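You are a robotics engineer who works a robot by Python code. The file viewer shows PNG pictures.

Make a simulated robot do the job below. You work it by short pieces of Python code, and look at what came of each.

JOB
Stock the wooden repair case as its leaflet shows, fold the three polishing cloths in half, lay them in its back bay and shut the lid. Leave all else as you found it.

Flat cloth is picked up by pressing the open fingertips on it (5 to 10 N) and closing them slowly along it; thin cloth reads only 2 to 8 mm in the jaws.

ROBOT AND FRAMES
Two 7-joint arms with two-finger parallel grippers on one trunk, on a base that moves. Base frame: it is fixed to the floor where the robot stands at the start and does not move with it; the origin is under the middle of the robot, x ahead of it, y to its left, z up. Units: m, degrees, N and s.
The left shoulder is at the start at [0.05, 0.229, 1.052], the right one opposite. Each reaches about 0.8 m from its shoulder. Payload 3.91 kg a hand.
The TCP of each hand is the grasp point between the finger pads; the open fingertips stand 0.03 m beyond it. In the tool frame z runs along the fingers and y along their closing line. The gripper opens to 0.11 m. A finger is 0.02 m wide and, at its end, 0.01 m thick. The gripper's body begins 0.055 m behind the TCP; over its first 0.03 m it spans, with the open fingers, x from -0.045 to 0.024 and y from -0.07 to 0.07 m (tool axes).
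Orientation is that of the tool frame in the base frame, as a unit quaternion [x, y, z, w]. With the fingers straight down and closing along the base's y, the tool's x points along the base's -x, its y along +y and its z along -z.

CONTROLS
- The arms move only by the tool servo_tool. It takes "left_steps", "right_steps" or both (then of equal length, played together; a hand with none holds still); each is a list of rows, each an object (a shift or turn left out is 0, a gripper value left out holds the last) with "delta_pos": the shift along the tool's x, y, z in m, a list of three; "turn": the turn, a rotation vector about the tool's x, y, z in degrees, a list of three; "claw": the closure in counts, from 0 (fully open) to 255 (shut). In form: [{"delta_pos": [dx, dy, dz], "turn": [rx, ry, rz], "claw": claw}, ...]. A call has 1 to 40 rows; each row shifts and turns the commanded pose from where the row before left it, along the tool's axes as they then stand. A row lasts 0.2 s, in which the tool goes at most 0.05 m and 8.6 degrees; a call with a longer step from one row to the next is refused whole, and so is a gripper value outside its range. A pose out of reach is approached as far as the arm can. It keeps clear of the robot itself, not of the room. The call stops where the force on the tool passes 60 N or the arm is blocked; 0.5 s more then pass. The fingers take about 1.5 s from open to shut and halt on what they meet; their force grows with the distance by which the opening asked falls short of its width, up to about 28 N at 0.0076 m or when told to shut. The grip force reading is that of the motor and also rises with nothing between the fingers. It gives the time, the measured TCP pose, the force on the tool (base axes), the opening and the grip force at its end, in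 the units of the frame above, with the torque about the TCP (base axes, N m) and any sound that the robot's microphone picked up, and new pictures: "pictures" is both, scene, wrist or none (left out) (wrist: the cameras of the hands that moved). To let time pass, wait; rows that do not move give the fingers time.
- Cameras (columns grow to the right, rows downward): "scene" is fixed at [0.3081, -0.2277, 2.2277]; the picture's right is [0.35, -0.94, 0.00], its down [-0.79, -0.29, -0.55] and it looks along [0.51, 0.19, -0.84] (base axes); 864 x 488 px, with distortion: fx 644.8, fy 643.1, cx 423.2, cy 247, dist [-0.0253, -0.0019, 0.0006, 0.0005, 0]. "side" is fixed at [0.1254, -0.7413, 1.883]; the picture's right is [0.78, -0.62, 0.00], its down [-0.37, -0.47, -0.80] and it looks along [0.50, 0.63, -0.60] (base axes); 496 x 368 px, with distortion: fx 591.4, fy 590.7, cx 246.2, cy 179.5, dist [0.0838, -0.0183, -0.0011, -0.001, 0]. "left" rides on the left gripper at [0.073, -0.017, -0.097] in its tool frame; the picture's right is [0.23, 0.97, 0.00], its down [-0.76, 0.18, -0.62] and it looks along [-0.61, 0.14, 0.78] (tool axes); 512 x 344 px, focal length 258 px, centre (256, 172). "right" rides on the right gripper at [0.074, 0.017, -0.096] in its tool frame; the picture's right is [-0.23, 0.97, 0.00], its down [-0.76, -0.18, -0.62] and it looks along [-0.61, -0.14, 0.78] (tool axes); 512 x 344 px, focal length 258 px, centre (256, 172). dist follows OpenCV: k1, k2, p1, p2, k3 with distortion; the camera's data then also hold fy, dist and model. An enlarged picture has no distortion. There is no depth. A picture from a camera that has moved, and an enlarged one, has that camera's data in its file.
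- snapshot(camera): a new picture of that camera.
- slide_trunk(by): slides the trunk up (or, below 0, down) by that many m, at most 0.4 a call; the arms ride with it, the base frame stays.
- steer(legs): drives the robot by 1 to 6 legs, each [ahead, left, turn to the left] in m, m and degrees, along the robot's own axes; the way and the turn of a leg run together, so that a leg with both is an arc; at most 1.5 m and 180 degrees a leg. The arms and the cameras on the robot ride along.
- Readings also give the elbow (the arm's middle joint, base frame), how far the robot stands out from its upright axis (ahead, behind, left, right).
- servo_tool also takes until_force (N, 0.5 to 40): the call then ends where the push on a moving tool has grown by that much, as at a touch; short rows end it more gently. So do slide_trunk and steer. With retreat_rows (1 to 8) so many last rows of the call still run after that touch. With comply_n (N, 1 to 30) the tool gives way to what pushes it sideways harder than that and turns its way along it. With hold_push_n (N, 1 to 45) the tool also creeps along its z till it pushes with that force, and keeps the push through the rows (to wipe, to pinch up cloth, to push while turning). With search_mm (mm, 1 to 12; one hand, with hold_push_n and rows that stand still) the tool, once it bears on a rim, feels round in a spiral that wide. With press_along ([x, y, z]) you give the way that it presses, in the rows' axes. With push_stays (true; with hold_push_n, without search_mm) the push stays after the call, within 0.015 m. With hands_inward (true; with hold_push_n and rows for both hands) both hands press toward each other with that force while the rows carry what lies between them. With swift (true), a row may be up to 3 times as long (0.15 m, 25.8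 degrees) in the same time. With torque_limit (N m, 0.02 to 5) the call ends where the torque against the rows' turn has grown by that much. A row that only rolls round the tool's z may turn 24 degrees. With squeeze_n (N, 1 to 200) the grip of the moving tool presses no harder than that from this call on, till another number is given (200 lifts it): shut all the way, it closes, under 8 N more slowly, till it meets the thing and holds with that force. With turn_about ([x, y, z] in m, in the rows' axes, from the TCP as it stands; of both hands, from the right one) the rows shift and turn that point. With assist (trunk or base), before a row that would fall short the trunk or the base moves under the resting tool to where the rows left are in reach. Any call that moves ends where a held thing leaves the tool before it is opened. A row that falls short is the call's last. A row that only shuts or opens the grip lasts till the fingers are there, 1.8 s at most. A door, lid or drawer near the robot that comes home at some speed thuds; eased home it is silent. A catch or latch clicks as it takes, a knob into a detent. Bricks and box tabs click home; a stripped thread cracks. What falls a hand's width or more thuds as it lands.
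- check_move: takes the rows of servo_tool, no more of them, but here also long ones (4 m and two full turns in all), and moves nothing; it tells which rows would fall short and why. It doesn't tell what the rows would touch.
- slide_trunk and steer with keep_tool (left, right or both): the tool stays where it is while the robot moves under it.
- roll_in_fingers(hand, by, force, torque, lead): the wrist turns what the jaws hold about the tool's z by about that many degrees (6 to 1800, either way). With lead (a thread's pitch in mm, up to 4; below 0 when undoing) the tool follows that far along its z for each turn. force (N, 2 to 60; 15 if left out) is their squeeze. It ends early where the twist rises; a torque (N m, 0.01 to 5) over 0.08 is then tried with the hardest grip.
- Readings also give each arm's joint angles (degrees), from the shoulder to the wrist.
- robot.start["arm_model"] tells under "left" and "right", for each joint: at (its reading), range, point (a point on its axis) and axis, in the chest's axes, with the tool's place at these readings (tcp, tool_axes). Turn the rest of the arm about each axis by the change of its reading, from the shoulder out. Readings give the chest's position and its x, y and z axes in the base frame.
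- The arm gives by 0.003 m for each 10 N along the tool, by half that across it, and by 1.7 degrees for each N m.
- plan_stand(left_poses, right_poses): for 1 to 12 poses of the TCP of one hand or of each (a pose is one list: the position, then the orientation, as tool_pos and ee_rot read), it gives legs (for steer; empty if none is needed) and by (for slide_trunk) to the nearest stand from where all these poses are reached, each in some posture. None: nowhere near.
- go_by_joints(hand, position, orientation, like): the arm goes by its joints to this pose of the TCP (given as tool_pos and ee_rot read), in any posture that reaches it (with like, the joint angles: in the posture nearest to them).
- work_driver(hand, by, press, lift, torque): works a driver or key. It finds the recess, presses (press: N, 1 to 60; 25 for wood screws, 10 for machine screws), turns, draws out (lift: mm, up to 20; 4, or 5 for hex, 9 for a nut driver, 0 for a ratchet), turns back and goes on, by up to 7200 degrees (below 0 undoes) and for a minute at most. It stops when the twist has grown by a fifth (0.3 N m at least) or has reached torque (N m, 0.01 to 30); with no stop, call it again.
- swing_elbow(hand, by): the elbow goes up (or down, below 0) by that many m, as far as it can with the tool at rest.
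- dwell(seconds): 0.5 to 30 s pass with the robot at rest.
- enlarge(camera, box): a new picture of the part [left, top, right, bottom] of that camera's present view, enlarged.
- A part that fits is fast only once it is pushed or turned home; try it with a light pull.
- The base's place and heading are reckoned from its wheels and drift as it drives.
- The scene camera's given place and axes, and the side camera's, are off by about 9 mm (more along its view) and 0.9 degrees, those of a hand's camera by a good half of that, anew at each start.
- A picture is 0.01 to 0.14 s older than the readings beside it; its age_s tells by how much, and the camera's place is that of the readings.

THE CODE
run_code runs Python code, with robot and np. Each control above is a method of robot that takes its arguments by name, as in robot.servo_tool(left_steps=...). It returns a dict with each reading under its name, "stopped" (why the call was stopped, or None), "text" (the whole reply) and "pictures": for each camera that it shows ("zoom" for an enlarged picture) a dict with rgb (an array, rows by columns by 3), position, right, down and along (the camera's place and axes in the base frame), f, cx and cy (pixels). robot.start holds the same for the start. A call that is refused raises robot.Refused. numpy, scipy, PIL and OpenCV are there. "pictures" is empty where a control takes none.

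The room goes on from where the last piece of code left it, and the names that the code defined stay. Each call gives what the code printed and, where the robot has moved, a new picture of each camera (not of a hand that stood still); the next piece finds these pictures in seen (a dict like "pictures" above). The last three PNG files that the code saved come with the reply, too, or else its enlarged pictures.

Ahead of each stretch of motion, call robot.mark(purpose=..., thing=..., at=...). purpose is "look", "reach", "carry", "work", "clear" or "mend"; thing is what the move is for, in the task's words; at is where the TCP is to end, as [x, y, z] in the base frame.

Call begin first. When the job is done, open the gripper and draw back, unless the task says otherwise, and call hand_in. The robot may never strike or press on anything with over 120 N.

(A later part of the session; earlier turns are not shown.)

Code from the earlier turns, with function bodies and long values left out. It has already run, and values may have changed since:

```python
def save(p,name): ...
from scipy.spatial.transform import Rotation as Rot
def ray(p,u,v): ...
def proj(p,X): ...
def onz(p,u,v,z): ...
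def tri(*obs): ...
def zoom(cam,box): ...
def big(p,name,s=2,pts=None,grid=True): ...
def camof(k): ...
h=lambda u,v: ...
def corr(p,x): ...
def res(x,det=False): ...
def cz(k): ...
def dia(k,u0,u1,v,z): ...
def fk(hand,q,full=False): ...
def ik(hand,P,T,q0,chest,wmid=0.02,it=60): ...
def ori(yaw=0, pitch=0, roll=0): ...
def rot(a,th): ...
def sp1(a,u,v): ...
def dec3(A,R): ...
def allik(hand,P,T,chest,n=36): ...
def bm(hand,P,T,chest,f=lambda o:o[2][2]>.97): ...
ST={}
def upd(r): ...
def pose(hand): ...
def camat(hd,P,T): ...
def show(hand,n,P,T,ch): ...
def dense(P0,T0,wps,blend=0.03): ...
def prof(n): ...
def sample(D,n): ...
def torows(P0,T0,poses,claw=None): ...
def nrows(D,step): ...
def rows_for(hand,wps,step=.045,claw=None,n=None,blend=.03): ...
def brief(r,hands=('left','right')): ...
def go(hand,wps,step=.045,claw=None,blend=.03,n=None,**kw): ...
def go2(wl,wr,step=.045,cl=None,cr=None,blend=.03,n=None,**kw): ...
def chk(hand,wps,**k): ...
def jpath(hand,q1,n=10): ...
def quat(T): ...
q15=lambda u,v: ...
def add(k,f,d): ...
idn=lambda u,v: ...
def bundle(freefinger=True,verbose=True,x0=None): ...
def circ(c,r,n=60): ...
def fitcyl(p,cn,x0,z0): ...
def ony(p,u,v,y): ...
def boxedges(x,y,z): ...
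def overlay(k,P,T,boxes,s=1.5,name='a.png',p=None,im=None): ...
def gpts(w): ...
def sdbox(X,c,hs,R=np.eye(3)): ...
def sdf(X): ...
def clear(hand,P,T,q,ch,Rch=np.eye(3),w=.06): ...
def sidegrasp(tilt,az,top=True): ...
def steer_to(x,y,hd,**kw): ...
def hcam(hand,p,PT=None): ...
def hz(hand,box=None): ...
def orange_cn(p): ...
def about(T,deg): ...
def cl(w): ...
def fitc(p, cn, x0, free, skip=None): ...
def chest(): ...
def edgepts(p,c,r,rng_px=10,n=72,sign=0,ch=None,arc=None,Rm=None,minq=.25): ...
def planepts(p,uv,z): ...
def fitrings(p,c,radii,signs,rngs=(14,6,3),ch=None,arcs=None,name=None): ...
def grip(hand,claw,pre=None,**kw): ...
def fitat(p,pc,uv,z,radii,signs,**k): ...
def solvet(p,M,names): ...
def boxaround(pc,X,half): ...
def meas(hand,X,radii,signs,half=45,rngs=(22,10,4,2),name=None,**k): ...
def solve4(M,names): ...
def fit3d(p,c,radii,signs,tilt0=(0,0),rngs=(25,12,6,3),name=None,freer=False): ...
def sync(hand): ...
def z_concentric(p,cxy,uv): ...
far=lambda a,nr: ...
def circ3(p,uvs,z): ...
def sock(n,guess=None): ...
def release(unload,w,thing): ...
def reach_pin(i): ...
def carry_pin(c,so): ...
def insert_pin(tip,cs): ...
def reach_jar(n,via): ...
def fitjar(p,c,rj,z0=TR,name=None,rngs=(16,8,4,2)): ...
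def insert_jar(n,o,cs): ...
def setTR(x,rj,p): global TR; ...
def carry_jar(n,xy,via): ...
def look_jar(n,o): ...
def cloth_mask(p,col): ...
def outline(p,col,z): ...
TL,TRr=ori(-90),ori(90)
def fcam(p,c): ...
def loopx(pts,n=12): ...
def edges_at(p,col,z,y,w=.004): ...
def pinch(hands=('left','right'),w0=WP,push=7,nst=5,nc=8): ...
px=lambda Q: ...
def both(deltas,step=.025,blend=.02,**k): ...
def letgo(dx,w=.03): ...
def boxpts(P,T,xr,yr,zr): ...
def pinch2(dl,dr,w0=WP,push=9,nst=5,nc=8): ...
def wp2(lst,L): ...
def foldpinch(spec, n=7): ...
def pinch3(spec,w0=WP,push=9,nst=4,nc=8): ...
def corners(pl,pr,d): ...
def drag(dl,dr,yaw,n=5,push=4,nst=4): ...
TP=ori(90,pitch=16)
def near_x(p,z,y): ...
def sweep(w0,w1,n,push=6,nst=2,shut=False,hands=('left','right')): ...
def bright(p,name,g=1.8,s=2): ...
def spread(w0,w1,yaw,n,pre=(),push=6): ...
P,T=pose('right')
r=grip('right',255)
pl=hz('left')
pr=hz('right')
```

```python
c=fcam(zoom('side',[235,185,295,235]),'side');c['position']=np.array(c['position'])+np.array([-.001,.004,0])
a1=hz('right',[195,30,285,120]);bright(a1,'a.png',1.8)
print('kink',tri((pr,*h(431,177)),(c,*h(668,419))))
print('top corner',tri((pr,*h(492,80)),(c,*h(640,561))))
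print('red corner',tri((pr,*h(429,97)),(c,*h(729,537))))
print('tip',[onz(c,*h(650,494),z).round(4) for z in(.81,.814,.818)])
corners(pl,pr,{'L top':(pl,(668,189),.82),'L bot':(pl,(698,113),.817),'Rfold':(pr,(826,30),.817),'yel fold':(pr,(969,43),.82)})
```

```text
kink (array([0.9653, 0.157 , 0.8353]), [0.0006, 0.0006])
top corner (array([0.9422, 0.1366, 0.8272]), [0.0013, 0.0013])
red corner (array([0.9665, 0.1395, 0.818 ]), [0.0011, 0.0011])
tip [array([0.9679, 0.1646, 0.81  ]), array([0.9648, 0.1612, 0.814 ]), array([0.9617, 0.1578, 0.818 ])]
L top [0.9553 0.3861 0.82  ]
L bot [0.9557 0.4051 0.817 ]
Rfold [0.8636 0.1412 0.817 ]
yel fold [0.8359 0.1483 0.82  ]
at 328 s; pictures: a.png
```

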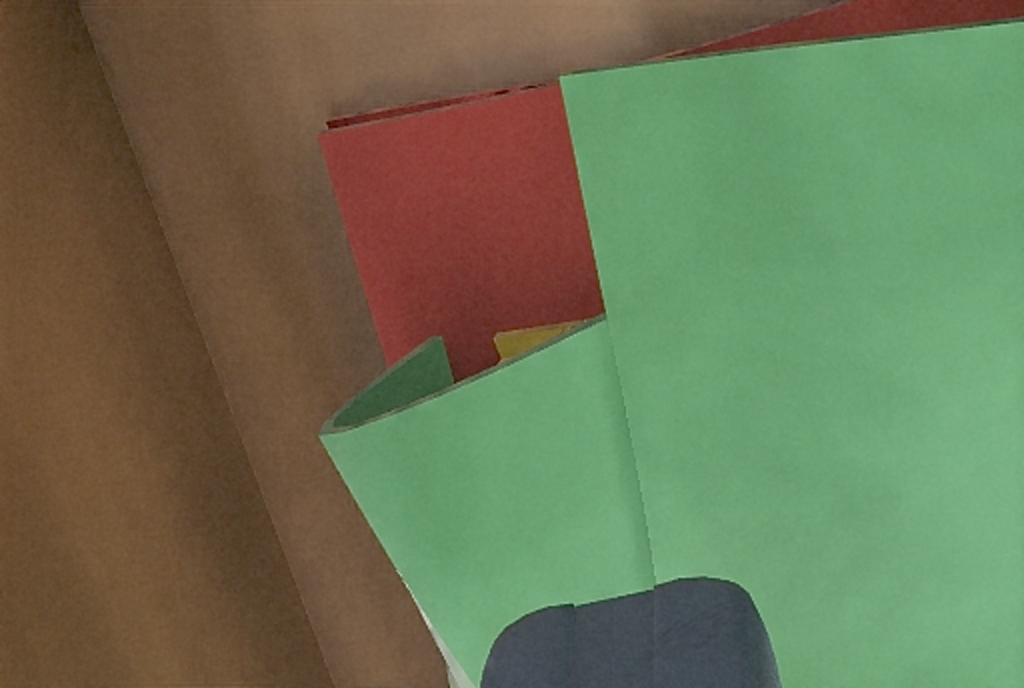

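```python
E=np.array([.0013,0,.0316])
def edge(x,z,y=.166): return (np.array([x,y,z])+E,TP)
robot.mark(purpose='mend',thing='green polishing cloth',at=[.956,.172,.849])
r=go('right',[edge(.955,.842),edge(.958,.8335)],step=.012,blend=.004)
r=go('right',[edge(.957,.8285),edge(.950,.8265),edge(.944,.822)],step=.004,blend=.002,until_force=4)
bright(hz('right',[170,10,350,131]),'r.png',1.6)
bright(zoom('side',[235,185,295,235]),'c.png',1.5)
```

```text
t=329.2 stopped=None
 right [0.9592 0.1662 0.8652] q[-0.7, 0.701, -0.097, 0.096] F[0.0, 0.0, 0.4] w=0.0 g=21.0 j=[ 70.  58. -84. 100.  67. -70. -45.]
  right joints allow a turn about the tool's z of: [220.0, -130.0]
t=330.9 stopped=None
 right [0.945  0.1658 0.853 ] q[-0.7, 0.7, -0.1, 0.1] F[0.2, 0.0, 0.5] w=0.0 g=21.1 j=[ 68.  60. -84. 103.  65. -69. -43.]
  right joints allow a turn about the tool's z of: [220.0, -130.0]
at 331 s; pictures: scene, right, side, r.png, c.png
```

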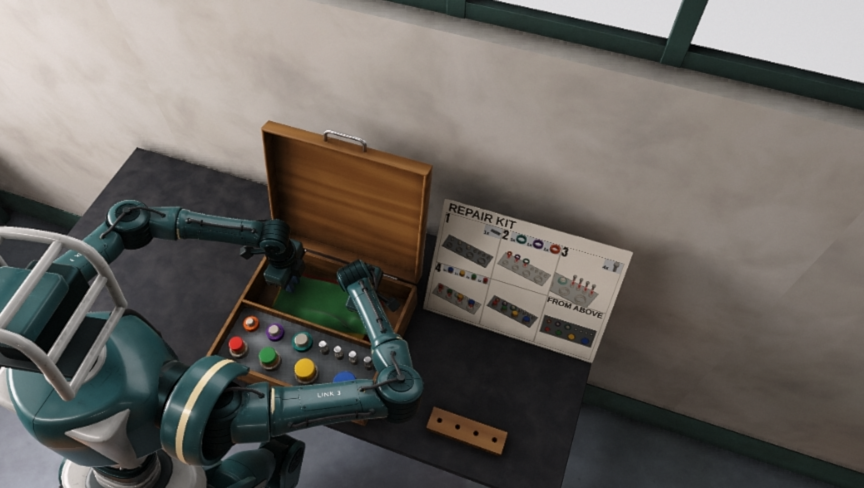

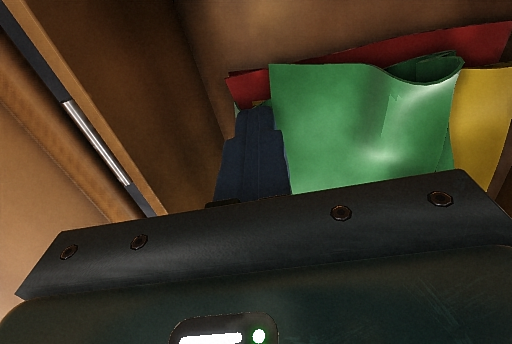

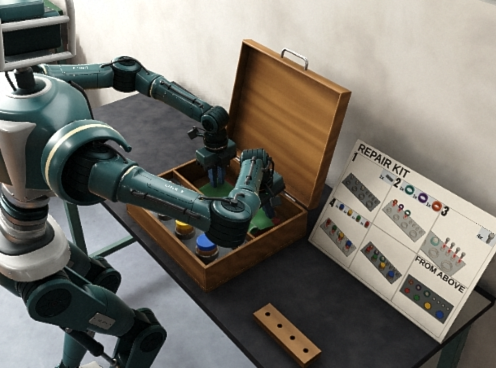

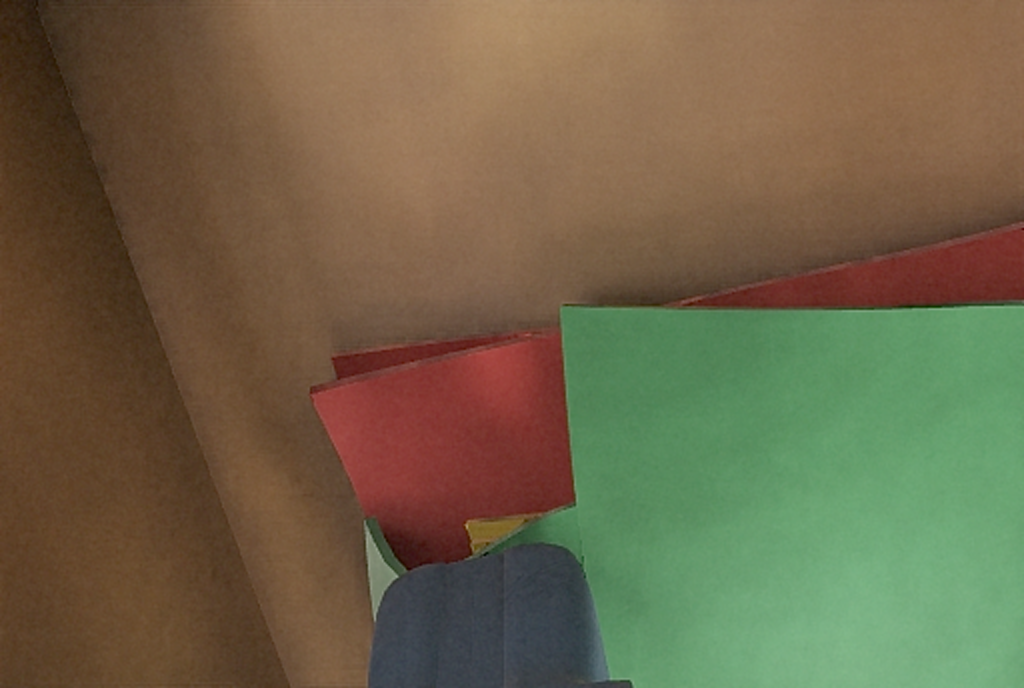

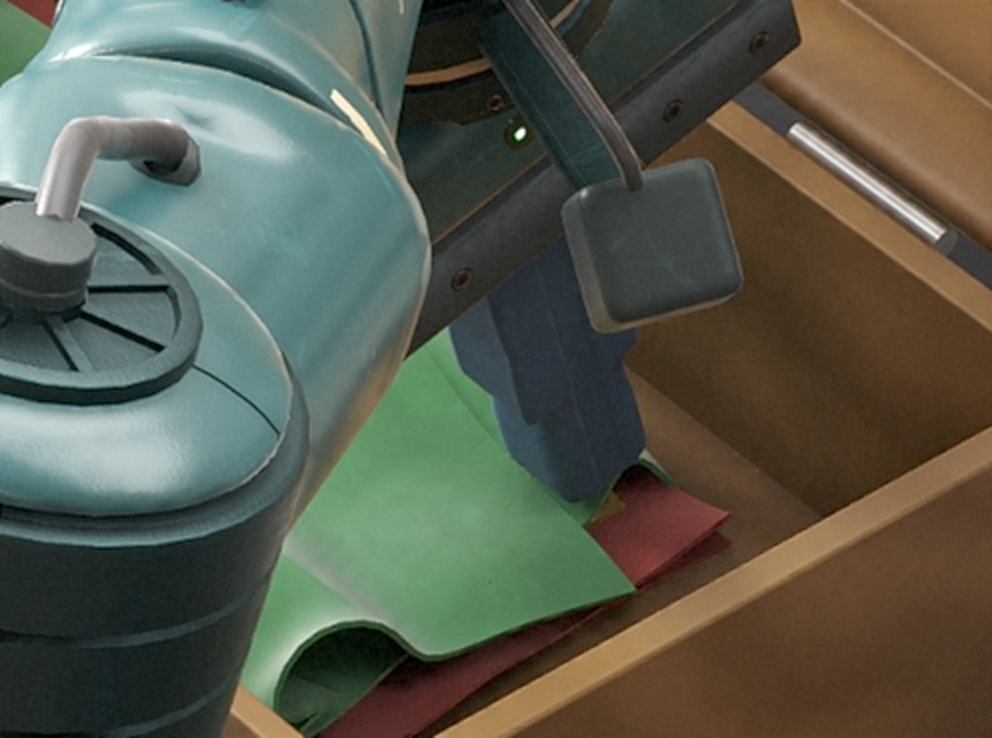

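```python
r=go('right',[edge(.950,.8225,.168),edge(.9575,.8205,.170)],step=.005,blend=.002)
r=upd(robot.servo_tool(right_steps=[{'delta_pos':[0,0,0]}]*5,hold_push_n=8,push_stays=True));brief(r)
pr=hz('right')
bright(hz('right',[170,10,400,165]),'r.png',1.6)
bright(zoom('side',[235,185,295,235]),'c.png',1.5)
```

```text
t=331.9 stopped=None
 right [0.959  0.1705 0.8527] q[-0.7, 0.7, -0.1, 0.1] F[-0.1, 0.0, 0.8] w=0.0 g=21.5 j=[ 71.  58. -86. 100.  66. -68. -44.]
  right joints allow a turn about the tool's z of: [220.0, -130.0]
t=333.1 stopped=None
 left [0.9179 0.3657 0.8618] q[0.705, 0.71, 0.001, 0.003] F[0.1, -0.3, 0.9] w=0.0165 g=0.0 j=[ 82.  -6. -99.  65.  86. -79. -17.]
 right [0.9605 0.1703 0.8478] q[0.7, -0.7, 0.1, -0.1] F[-0.3, 0.2, 6.2] w=0.0 g=21.1 j=[ 70.  57. -86.  99.  65. -67. -44.]
  right joints allow a turn about the tool's z of: [220.0, -130.0]
at 333 s; pictures: scene, right, side, r.png, c.png
```

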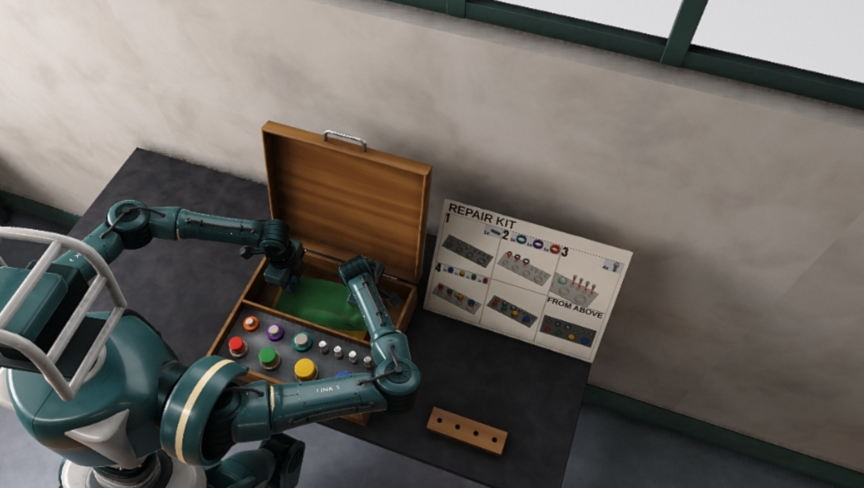

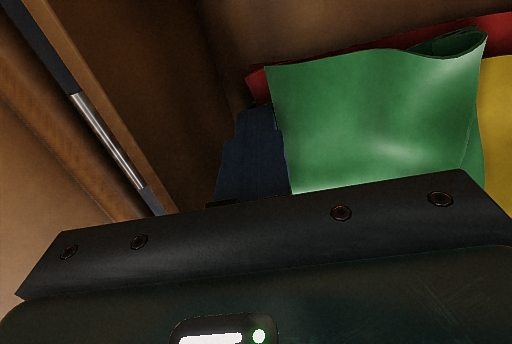

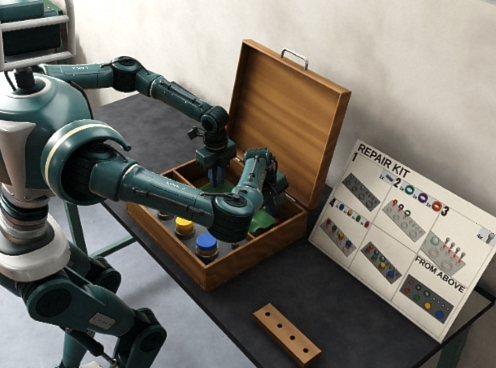

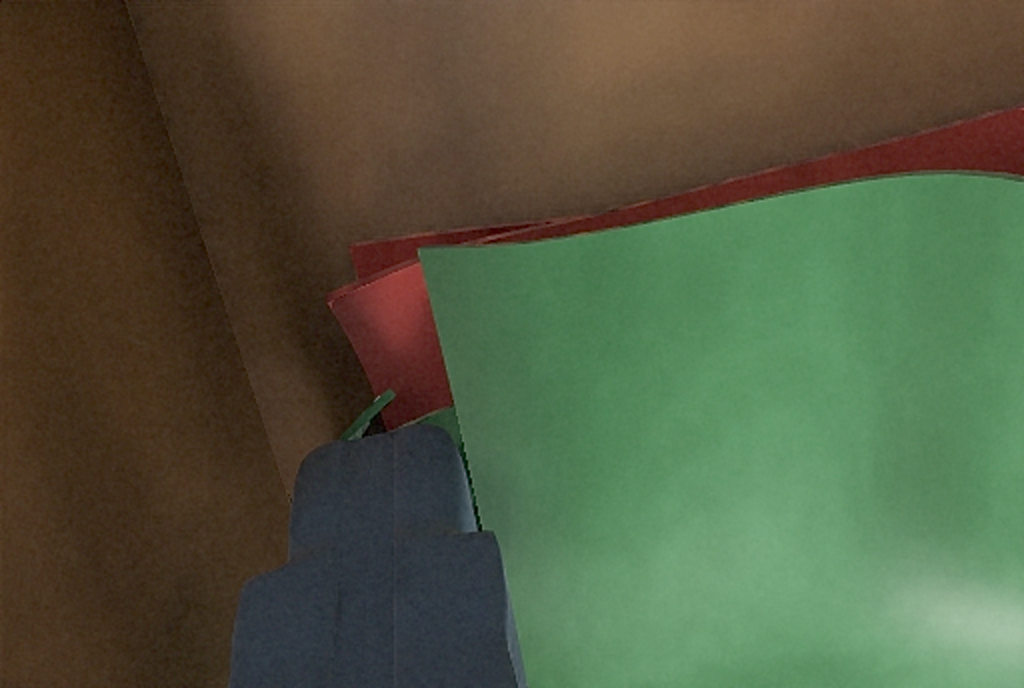

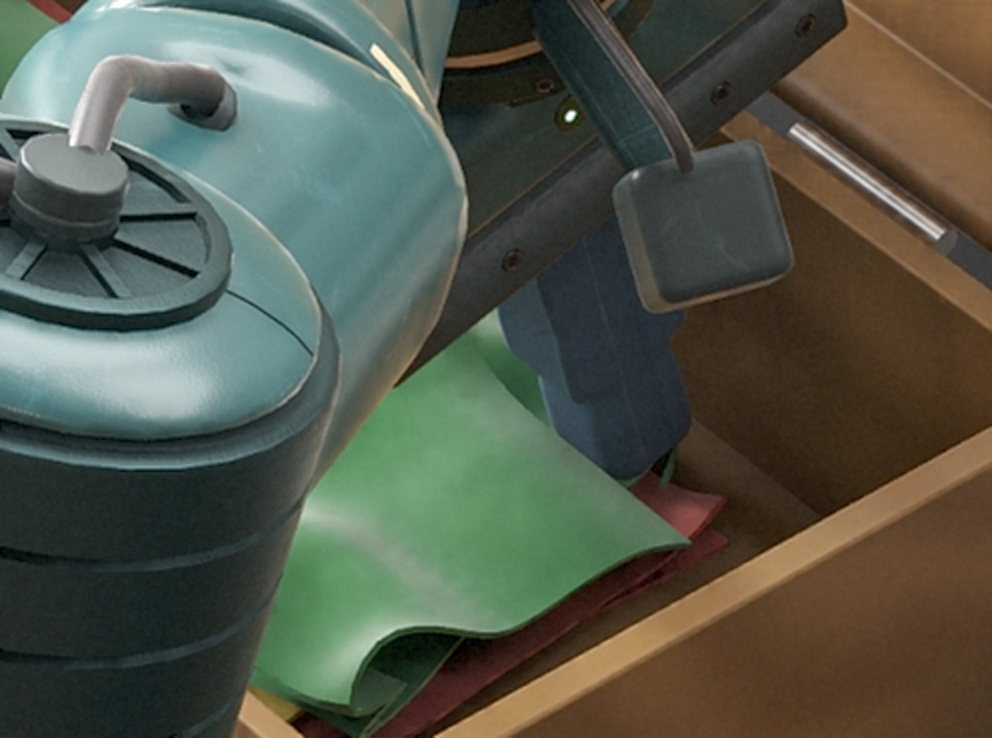

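```python
robot.mark(purpose='mend',thing='green polishing cloth',at=[.915,.383,.852])
r=drag((-.004,.018),None,3,n=6,push=3.5,nst=6)
pl=hz('left');pr=hz('right')
bright(pl,'l.png',1.4);bright(pr,'r.png',1.4)
bright(zoom('side',[235,185,295,235]),'c.png',1.5)
```

```text
t=336.0 stopped=None
 left [0.914  0.3838 0.8521] q[0.688, 0.726, 0.0, 0.005] F[0.2, -1.8, 2.8] w=0.0165 g=0.1 j=[ 81.  -2. -99.  70.  84. -78. -13.]
 right [0.9606 0.1704 0.8476] q[0.7, -0.7, 0.101, -0.101] F[-0.6, 0.1, 7.9] w=0.0 g=21.0 j=[ 70.  57. -86.  99.  65. -67. -44.]
  left joints allow a turn about the tool's z of: [150.0, -190.0]
at 336 s; pictures: scene, left, side, l.png, r.png, c.png
```

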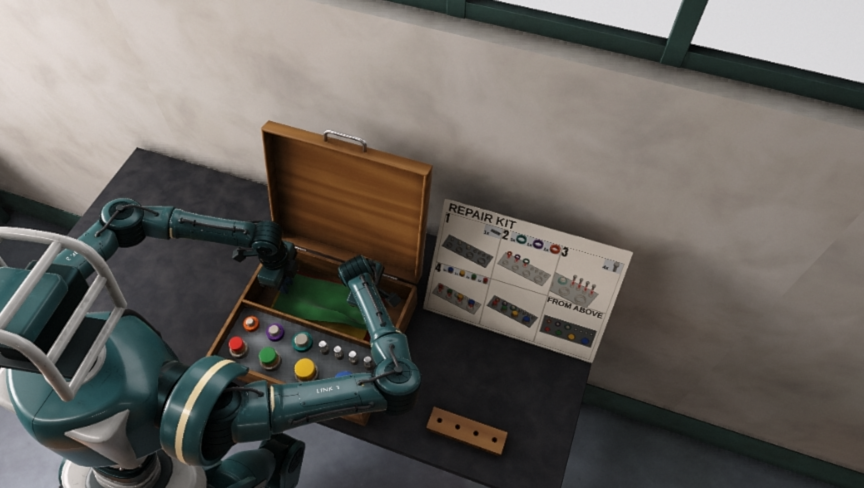

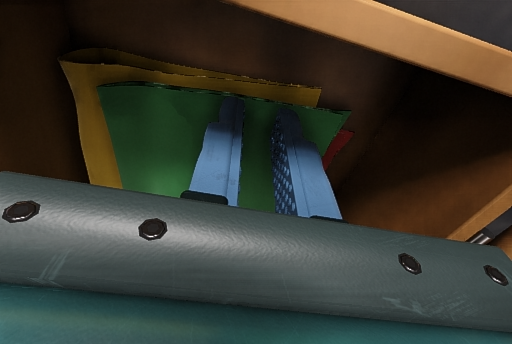

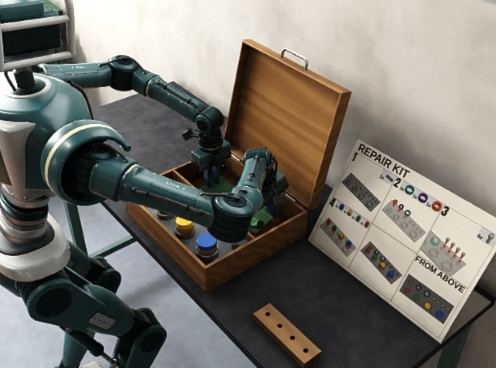

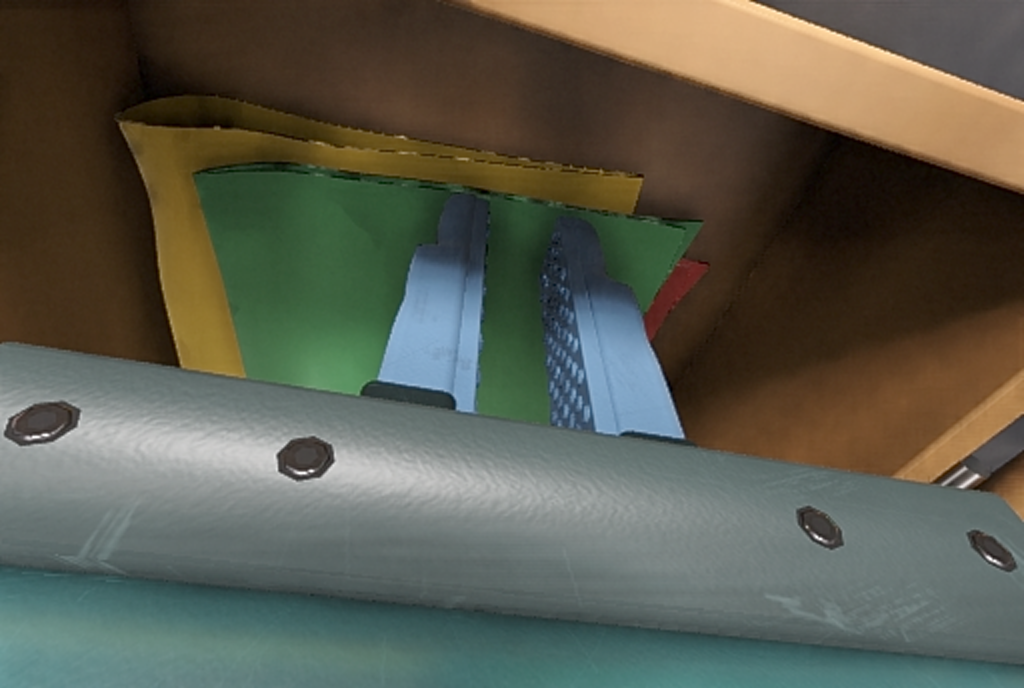

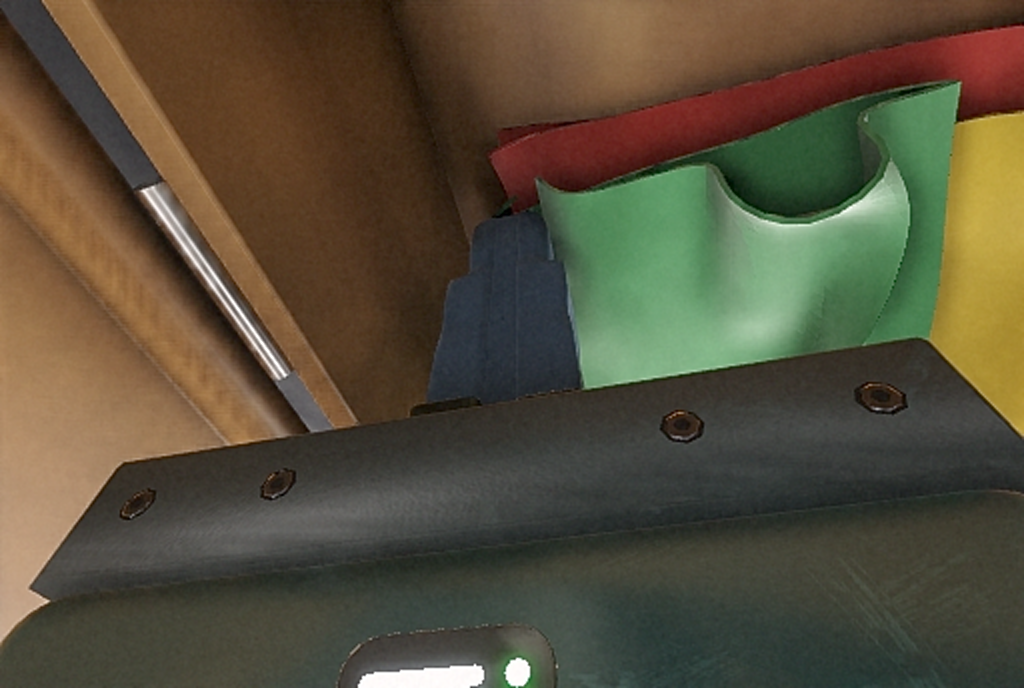

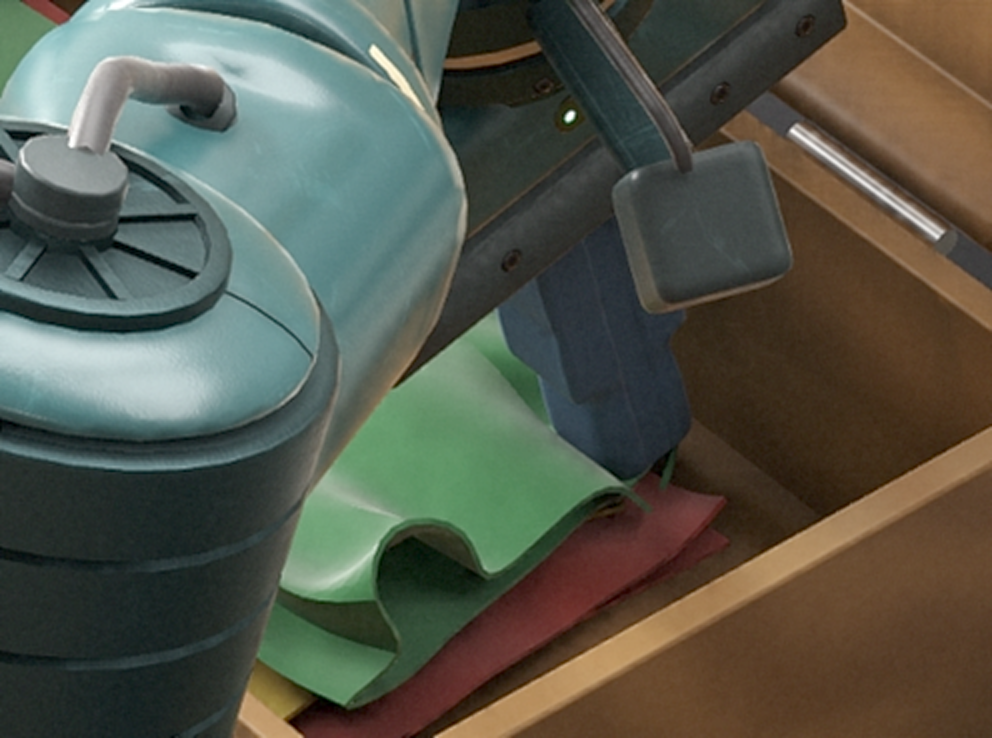

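```python
r=drag(None,(-.010,0),0,n=3,push=5,nst=0)
robot.mark(purpose='clear',thing='green polishing cloth',at=[.925,.175,.91])
Pl,Tl=pose('left');Pr,Tr=pose('right')
r=go2([(Pl+[0,0,.015],Tl),(np.array([.905,.385,.915]),TL)],[(Pr+[.002,0,.022],Tr),(np.array([.925,.178,.91]),ori(90,pitch=6))],step=.015,blend=.01)
pl=hz('left');pr=hz('right')
bright(pl,'l.png',1.4);bright(pr,'r.png',1.4)
bright(zoom('side',[235,185,295,235]),'c.png',1.5)
```

```text
t=337.3 stopped=None
 left [0.914  0.3838 0.8521] q[0.688, 0.726, 0.0, 0.004] F[0.1, -1.4, 2.8] w=0.0165 g=0.1 j=[ 81.  -2. -99.  70.  85. -78. -13.]
 right [0.9523 0.1705 0.8476] q[0.7, -0.7, 0.103, -0.103] F[2.0, 0.9, 7.0] w=0.0 g=20.8 j=[ 70.  59. -86. 102.  64. -67. -43.]
  right joints allow a turn about the tool's z of: [220.0, -130.0]
t=339.3 stopped=None
 left [0.906  0.3848 0.9138] q[0.704, 0.71, 0.0, 0.0] F[0.4, -0.2, 0.3] w=0.0165 g=0.2 j=[ 87.  -1. -95.  75.  88. -85. -13.]
 right [0.9245 0.1778 0.9068] q[0.708, -0.704, 0.034, -0.032] F[0.0, 0.1, -0.3] w=0.0 g=21.0 j=[ 76.  58. -83. 104.  78. -84. -45.]
  left joints allow a turn about the tool's z of: [150.0, -180.0]
  right joints allow a turn about the tool's z of: [220.0, -120.0]
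at 339 s; pictures: scene, right, left, side, l.png, r.png, c.png
```

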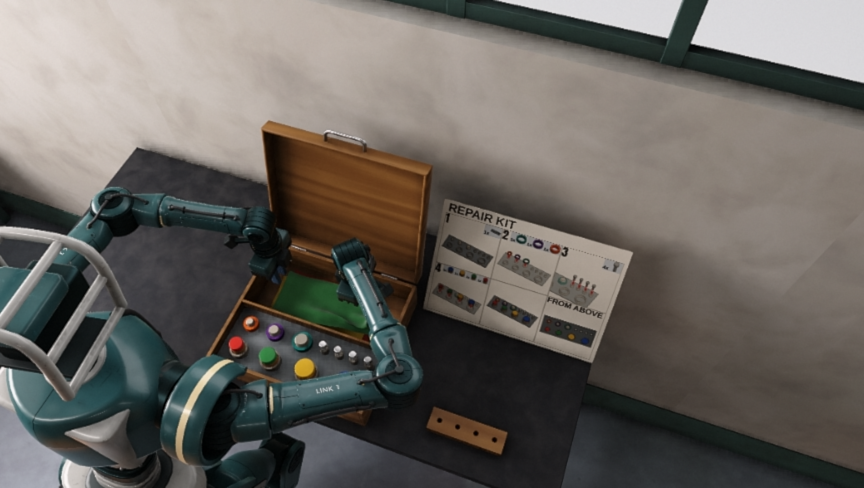

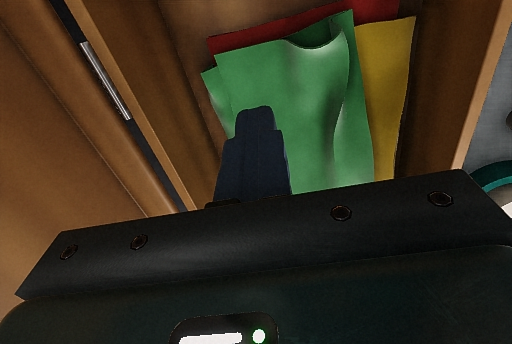

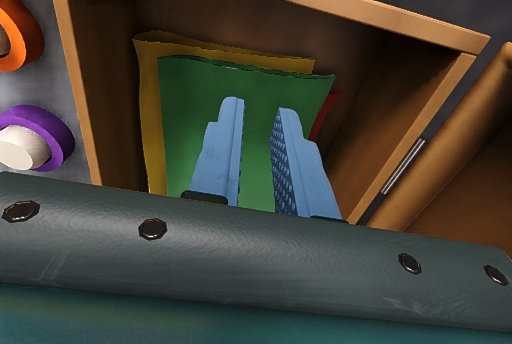

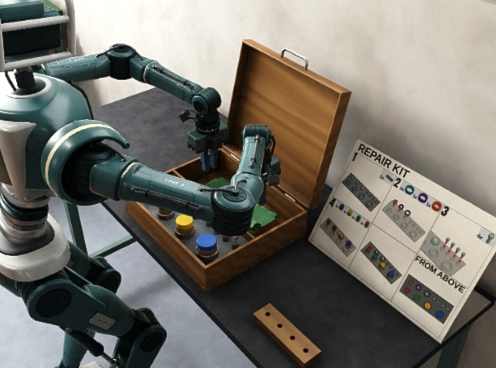

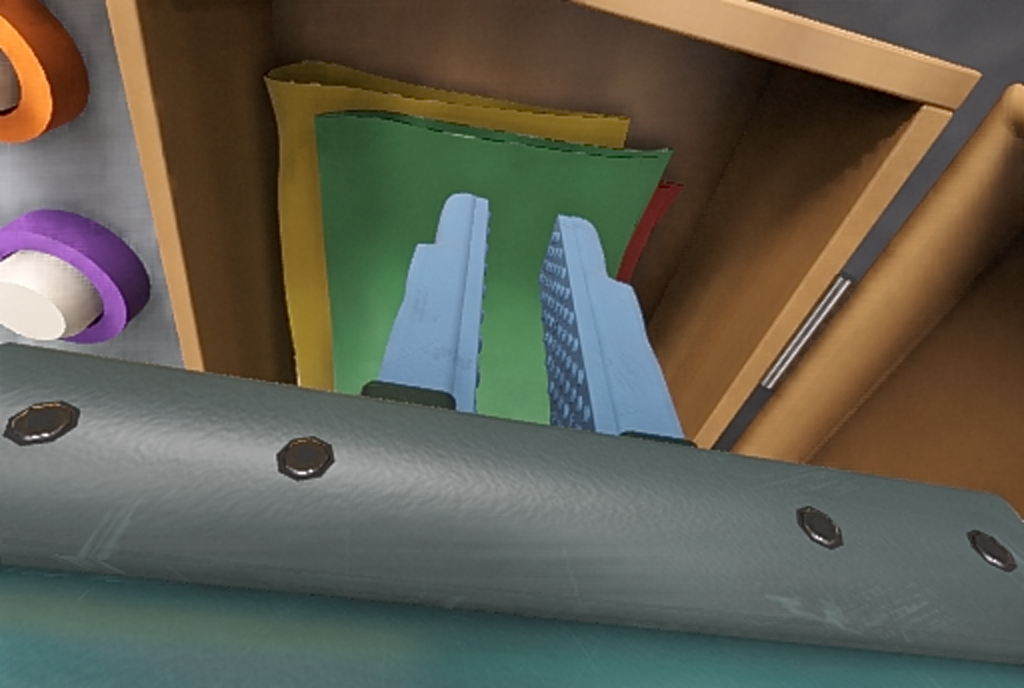

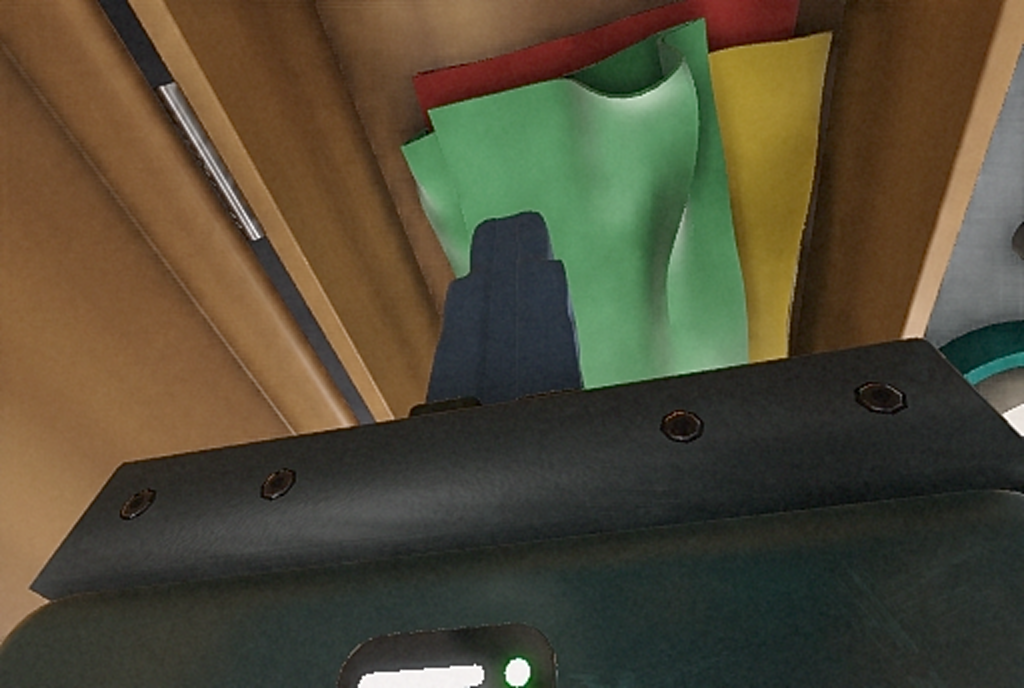

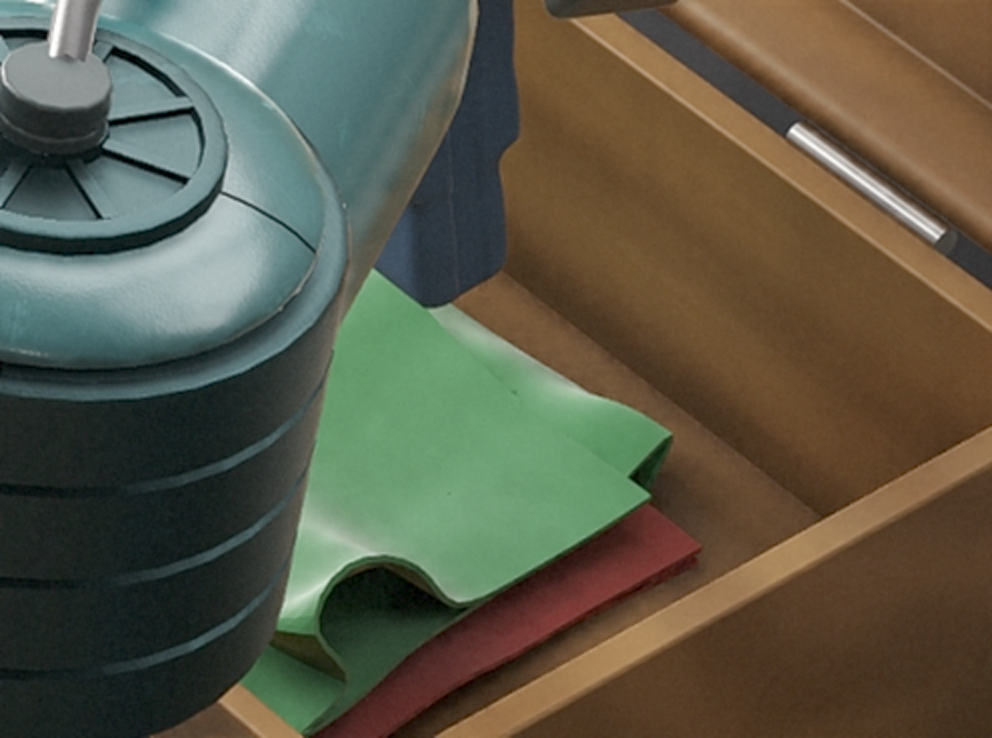

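```python
c=fcam(zoom('side',[235,185,295,235]),'side');c['position']=np.array(c['position'])+np.array([-.001,.004,0])
print('ruck top',tri((pr,*h(622,97)),(c,*h(368,558))))
print('top corner',tri((pr,*h(426,112)),(c,*h(651,497))))
print('kink',tri((pr,*h(401,148)),(c,*h(672,435))))
print('red corner',tri((pr,*h(413,77)),(c,*h(701,547))))
print('R0',tri((pr,*h(704,18)),(c,*h(305,735))))
print('tip',[onz(c,*h(649,487),z).round(4) for z in(.81,.814,.818)])
bright(zoom('scene',[262,255,412,355]),'s.png',1.4,1)
```

```text
ruck top (array([0.8915, 0.1534, 0.8431]), [0.0016, 0.0016])
top corner (array([0.9555, 0.1489, 0.8269]), [0.0013, 0.0013])
kink (array([0.9677, 0.1577, 0.8295]), [0.0009, 0.0009])
red corner (array([0.9587, 0.1386, 0.8201]), [0.001, 0.001])
R0 (array([0.8659, 0.1407, 0.8241]), [0.0009, 0.0009])
tip [array([0.969 , 0.1662, 0.81  ]), array([0.9659, 0.1628, 0.814 ]), array([0.9628, 0.1594, 0.818 ])]
at 339 s; pictures: s.png
```

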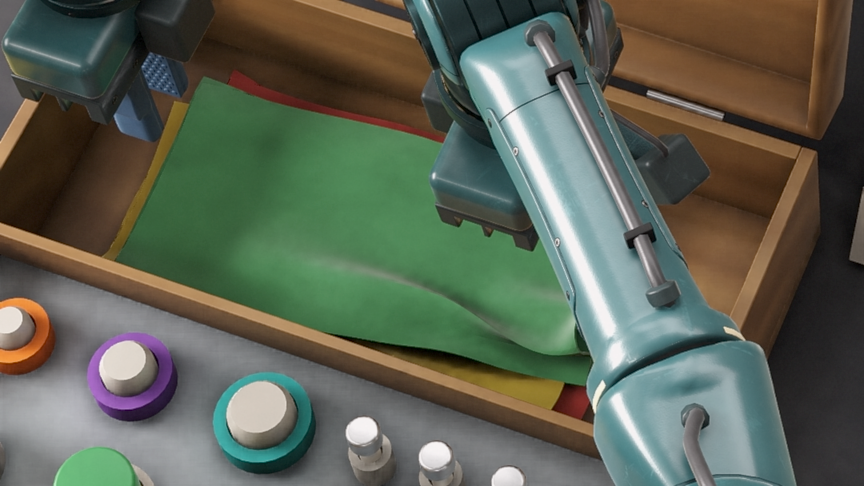

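```python
print(ST['trunk travel left (down, up)'],ST['chest position'])
a=fcam(zoom('scene',[310,115,385,160]),'scene');b=fcam(zoom('side',[268,35,323,76]),'side')
big(a,'a.png',1);big(b,'b.png',2)
```

```text
[-0.372, 0.131] [0.4562, 0.4649, 1.1527]
at 339 s; pictures: a.png, b.png
```

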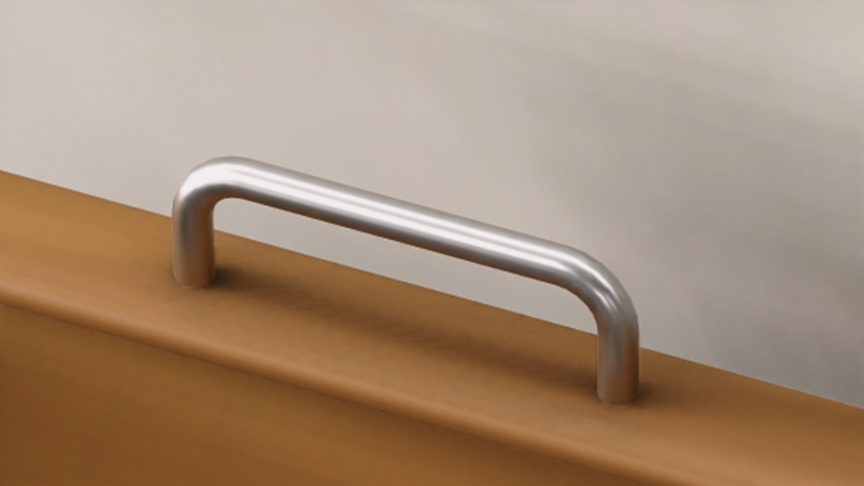

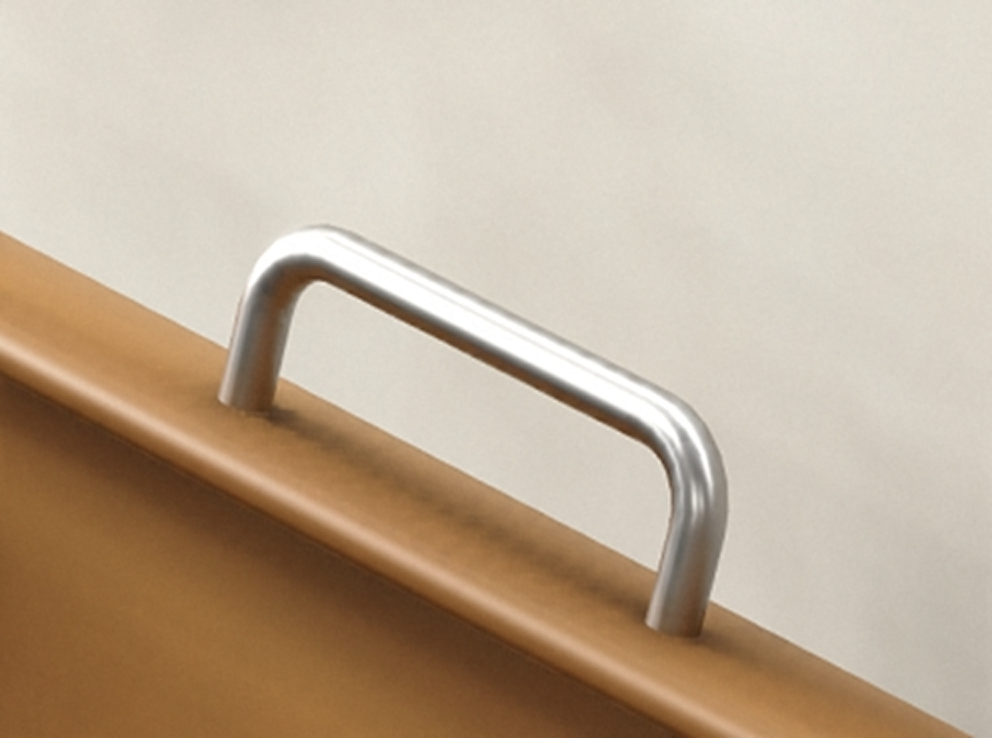

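```python
fL=tri((a,194,273),(b,*h(245,400)))[0];fR=tri((a,618,390),(b,*h(675,623)))[0];print(fL,fR)
def plane(p,q1,q2):
    o,d1=ray(p,*q1);_,d2=ray(p,*q2);n=np.cross(d1,d2);n/=np.linalg.norm(n);return n,n@o
n1,c1=plane(a,(260,182),(550,262));n2,c2=plane(b,h(350,260),h(650,407))
ym=(fL[1]+fR[1])/2
bar=np.linalg.solve(np.array([n1,n2,[0,1,0]]),[c1,c2,ym]);print('bar',bar,'standoff',np.linalg.norm(bar-(fL+fR)/2),'dia',40/a['f']*np.linalg.norm(bar-a['position']))
s=fcam(zoom('scene',[262,255,412,355]),'scene');c=fcam(zoom('side',[235,185,295,235]),'side')
print('hinge',tri((s,650,95),(c,*h(793,131))),tri((s,722,116),(c,*h(945,238))))
c_=dict(c);c_['position']=np.array(c['position'])+np.array([-.001,.004,0])
print('hinge (hand)',tri((pr,*h(167,86)),(c_,*h(945,238))),tri((pr,*h(254,238)),(c_,*h(793,131))))
```

```text
[1.0913 0.2987 1.205 ] [1.0915 0.2087 1.2053]
bar [1.0962 0.2537 1.2314] standoff 0.026657913164349397 dia 0.007811946388020281
hinge (array([0.9923, 0.1519, 0.8911]), [0.0, 0.0]) (array([0.9956, 0.1149, 0.8879]), [0.0005, 0.0005])
hinge (hand) (array([0.9938, 0.1176, 0.8892]), [0.0001, 0.0001]) (array([0.9906, 0.1547, 0.8928]), [0.0006, 0.0006])
at 339 s; pictures: 645_zoom.png, 646_zoom.png
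```

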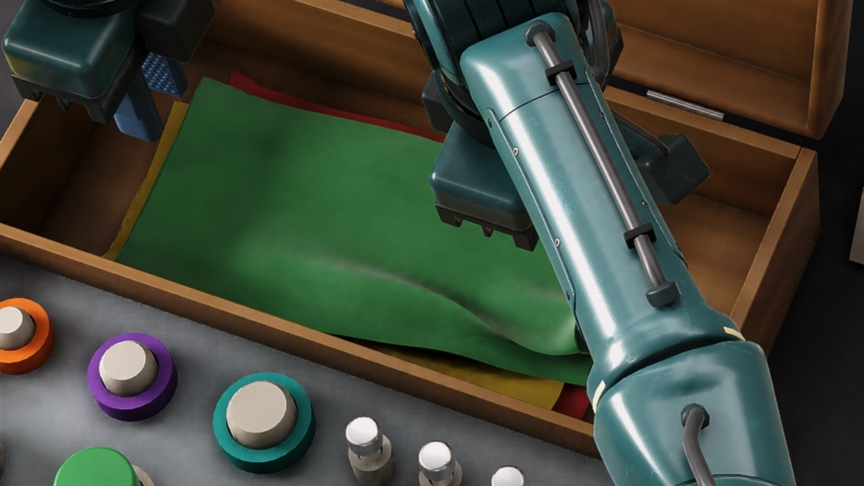

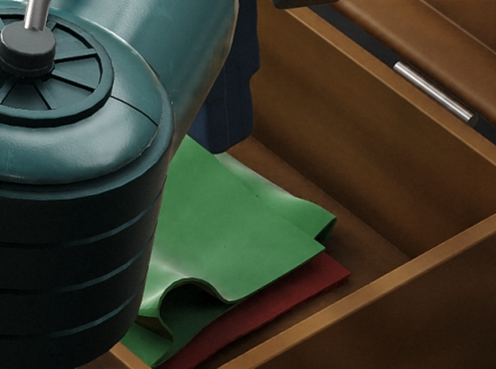

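```python
HNG=np.array([.994,.2537,.8895]);RB=.3568;A0=106.6;A1=1.9
def barpos(al,off=np.zeros(3),R=RB): return HNG+off+R*np.array([-np.cos(np.radians(al)),0,np.sin(np.radians(al))])
def lidT(p,s,hand='right'):
    T=ori(90 if hand=='right' else -90,pitch=p)
    ax=Rot.from_euler('y',-p,degrees=True).as_matrix()@np.array([1.,0,0])
    return rot(ax,np.radians(s))@T   # s>0: fingers tip to +y
def arcposes(p0,p1,s0,s1,n=8,off=np.zeros(3),bite=.012):
    out=[]
    for f in np.linspace(0,1,n):
        T=lidT(p0+(p1-p0)*f,s0+(s1-s0)*f)
        out.append((barpos(A0+(A1-A0)*f,off)-T[:,2]*(.03-bite),T))
    return out
res=[]
for bx in (.34,.37,.40,.43,.458):
  for by in (.465,.52,.58,.64,.70):
    if bx>.41 and by>.65: continue
    for cz in (1.153,1.21,1.27):
      for p0,p1 in((28,42),(35,45),(35,35)):
        for s0,s1 in((0,0),(0,25),(-20,25),(0,40)):
            ps=arcposes(p0,p1,s0,s1);Wr=np.array([P-T[:,2]*.19 for P,T in ps])
            d=np.linalg.norm(Wr-[bx+.05,by-.229,cz],axis=1);tor=np.linalg.norm(Wr[:,:2]-[bx,by],axis=1).min()
            if d.max()<.59 and d.min()>.29 and tor>.27: res.append((bx,by,cz,p0,p1,s0,s1,d.max().round(3),d.min().round(3),tor.round(3)))
print(len(res))
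import time;t0=time.time()
sc=[]
for rr_ in sorted(res,key=lambda r:abs(r[0]-.458)+abs(r[1]-.465)+abs(r[2]-1.153)*.5)[:40]:
    bx,by,cz,p0,p1,s0,s1=rr_[:7];ms=[]
    for P,T in arcposes(p0,p1,s0,s1,n=5):
        o=[o for o in allik('right',P,T,np.array([bx,by,cz]),n=24) if o[1][5]<0]
        ms.append(round(float(o[0][0])) if o else -1)
    print(rr_,ms)
    if time.time()-t0>40: break
```

```text
9
(0.4, 0.64, 1.21, 35, 35, 0, 40, np.float64(0.582), np.float64(0.291), np.float64(0.52)) [41, 38, 25, 13, 25]
(0.4, 0.64, 1.27, 28, 42, 0, 40, np.float64(0.589), np.float64(0.291), np.float64(0.517)) [37, 39, 21, 14, 27]
(0.4, 0.64, 1.27, 35, 35, 0, 40, np.float64(0.565), np.float64(0.294), np.float64(0.52)) [46, 36, 21, 15, 28]
(0.4, 0.7, 1.21, 35, 35, -20, 25, np.float64(0.582), np.float64(0.291), np.float64(0.52)) [41, 31, 25, 13, 25]
(0.4, 0.7, 1.27, 35, 45, 0, 25, np.float64(0.585), np.float64(0.305), np.float64(0.534)) [39, 37, 24, 17, 36]
(0.4, 0.7, 1.27, 35, 45, 0, 40, np.float64(0.585), np.float64(0.343), np.float64(0.571)) [39, 39, 29, 26, 26]
(0.4, 0.7, 1.27, 35, 35, 0, 25, np.float64(0.585), np.float64(0.31), np.float64(0.54)) [39, 40, 26, 18, 34]
(0.4, 0.7, 1.27, 35, 35, -20, 25, np.float64(0.567), np.float64(0.29), np.float64(0.52)) [42, 35, 20, 14, 34]
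(0.4, 0.7, 1.27, 35, 35, 0, 40, np.float64(0.585), np.float64(0.347), np.float64(0.577)) [39, 43, 31, 27, 27]
at 339 s; pictures: none, as the robot has not moved
```

```python
OFF=np.array([-.001,.004,0])
def lidpose(al,p,off=OFF,bite=.012):
    T=ori(90,pitch=p);return (barpos(al,off)-T[:,2]*(.03-bite),T)
def pprof(al): return float(np.interp(al,[A1,65,A0],[60,40,30]))
G=lidpose(A0,30)
app=[(np.array([.925,.19,.98]),ori(90,pitch=10)),(np.array([.96,.24,1.20]),ori(90,pitch=24)),(G[0]-G[1][:,2]*.075,G[1]),(G[0]-G[1][:,2]*.045,G[1])]
print(chk('right',app+[G]+[lidpose(al,pprof(al)) for al in (95,85,75,65)]))
for ch in ([.456,.465,1.153],):
    print([ (al,round(float(o[0])),np.round(o[1]).astype(int).tolist()) for al in (A0,85,65) for o in [bm('right',*lidpose(al,pprof(al)),ch,f=lambda o:o[1][5]<0)]])
for ch in ([.166,.465,1.153],[.166,.40,1.153],[.166,.55,1.153]):
    print(ch,[ (al,round(float(o[0])),np.round(o[1]).astype(int).tolist(),np.round(o[2],2).tolist()) for al in (65,45,25,A1) for o in [bm('right',*lidpose(al,pprof(al)),ch,f=lambda o:o[1][5]<0)]])
```

```text
every row is in reach
None
[(106.6, 33, [125, 26, -104, 59, 100, -82, -58]), (85, 28, [142, 44, -109, 99, 101, -81, -38]), (65, 15, [-12, 127, 55, 129, 106, -74, -23])]
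[0.166, 0.465, 1.153] [(65, 41, [122, 28, -106, 64, 93, -69, -54], [0.46, 0.11, 1.3]), (45, 38, [124, 47, -108, 106, 73, -67, -26], [0.41, 0.02, 1.27]), (25, 13, [130, 51, -132, 131, 44, -60, 6], [0.38, 0.0, 1.27]), (1.9, 12, [96, 51, -132, 132, 0, -73, 25], [0.42, 0.0, 1.16])]
[0.166, 0.4, 1.153] [(65, 41, [122, 20, -106, 61, 92, -70, -48], [0.47, 0.08, 1.31]), (45, 40, [122, 37, -105, 104, 72, -70, -18], [0.44, -0.0, 1.28]), (25, 16, [122, 39, -122, 128, 47, -68, 13], [0.43, -0.01, 1.28]), (1.9, 14, [91, 38, -125, 130, 7, -83, 26], [0.47, -0.01, 1.14])]
[0.166, 0.55, 1.153] [(65, 41, [122, 36, -106, 62, 94, -69, -64], [0.44, 0.15, 1.29]), (45, 39, [111, 61, -92, 105, 71, -70, -42], [0.37, 0.06, 1.21]), (25, 14, [-27, 124, 19, 130, 42, -42, 3], [0.32, 0.07, 1.3]), (1.9, 13, [89, 74, -124, 131, -4, -55, 11], [0.32, 0.03, 1.14])]
at 339 s; pictures: scene, side
```

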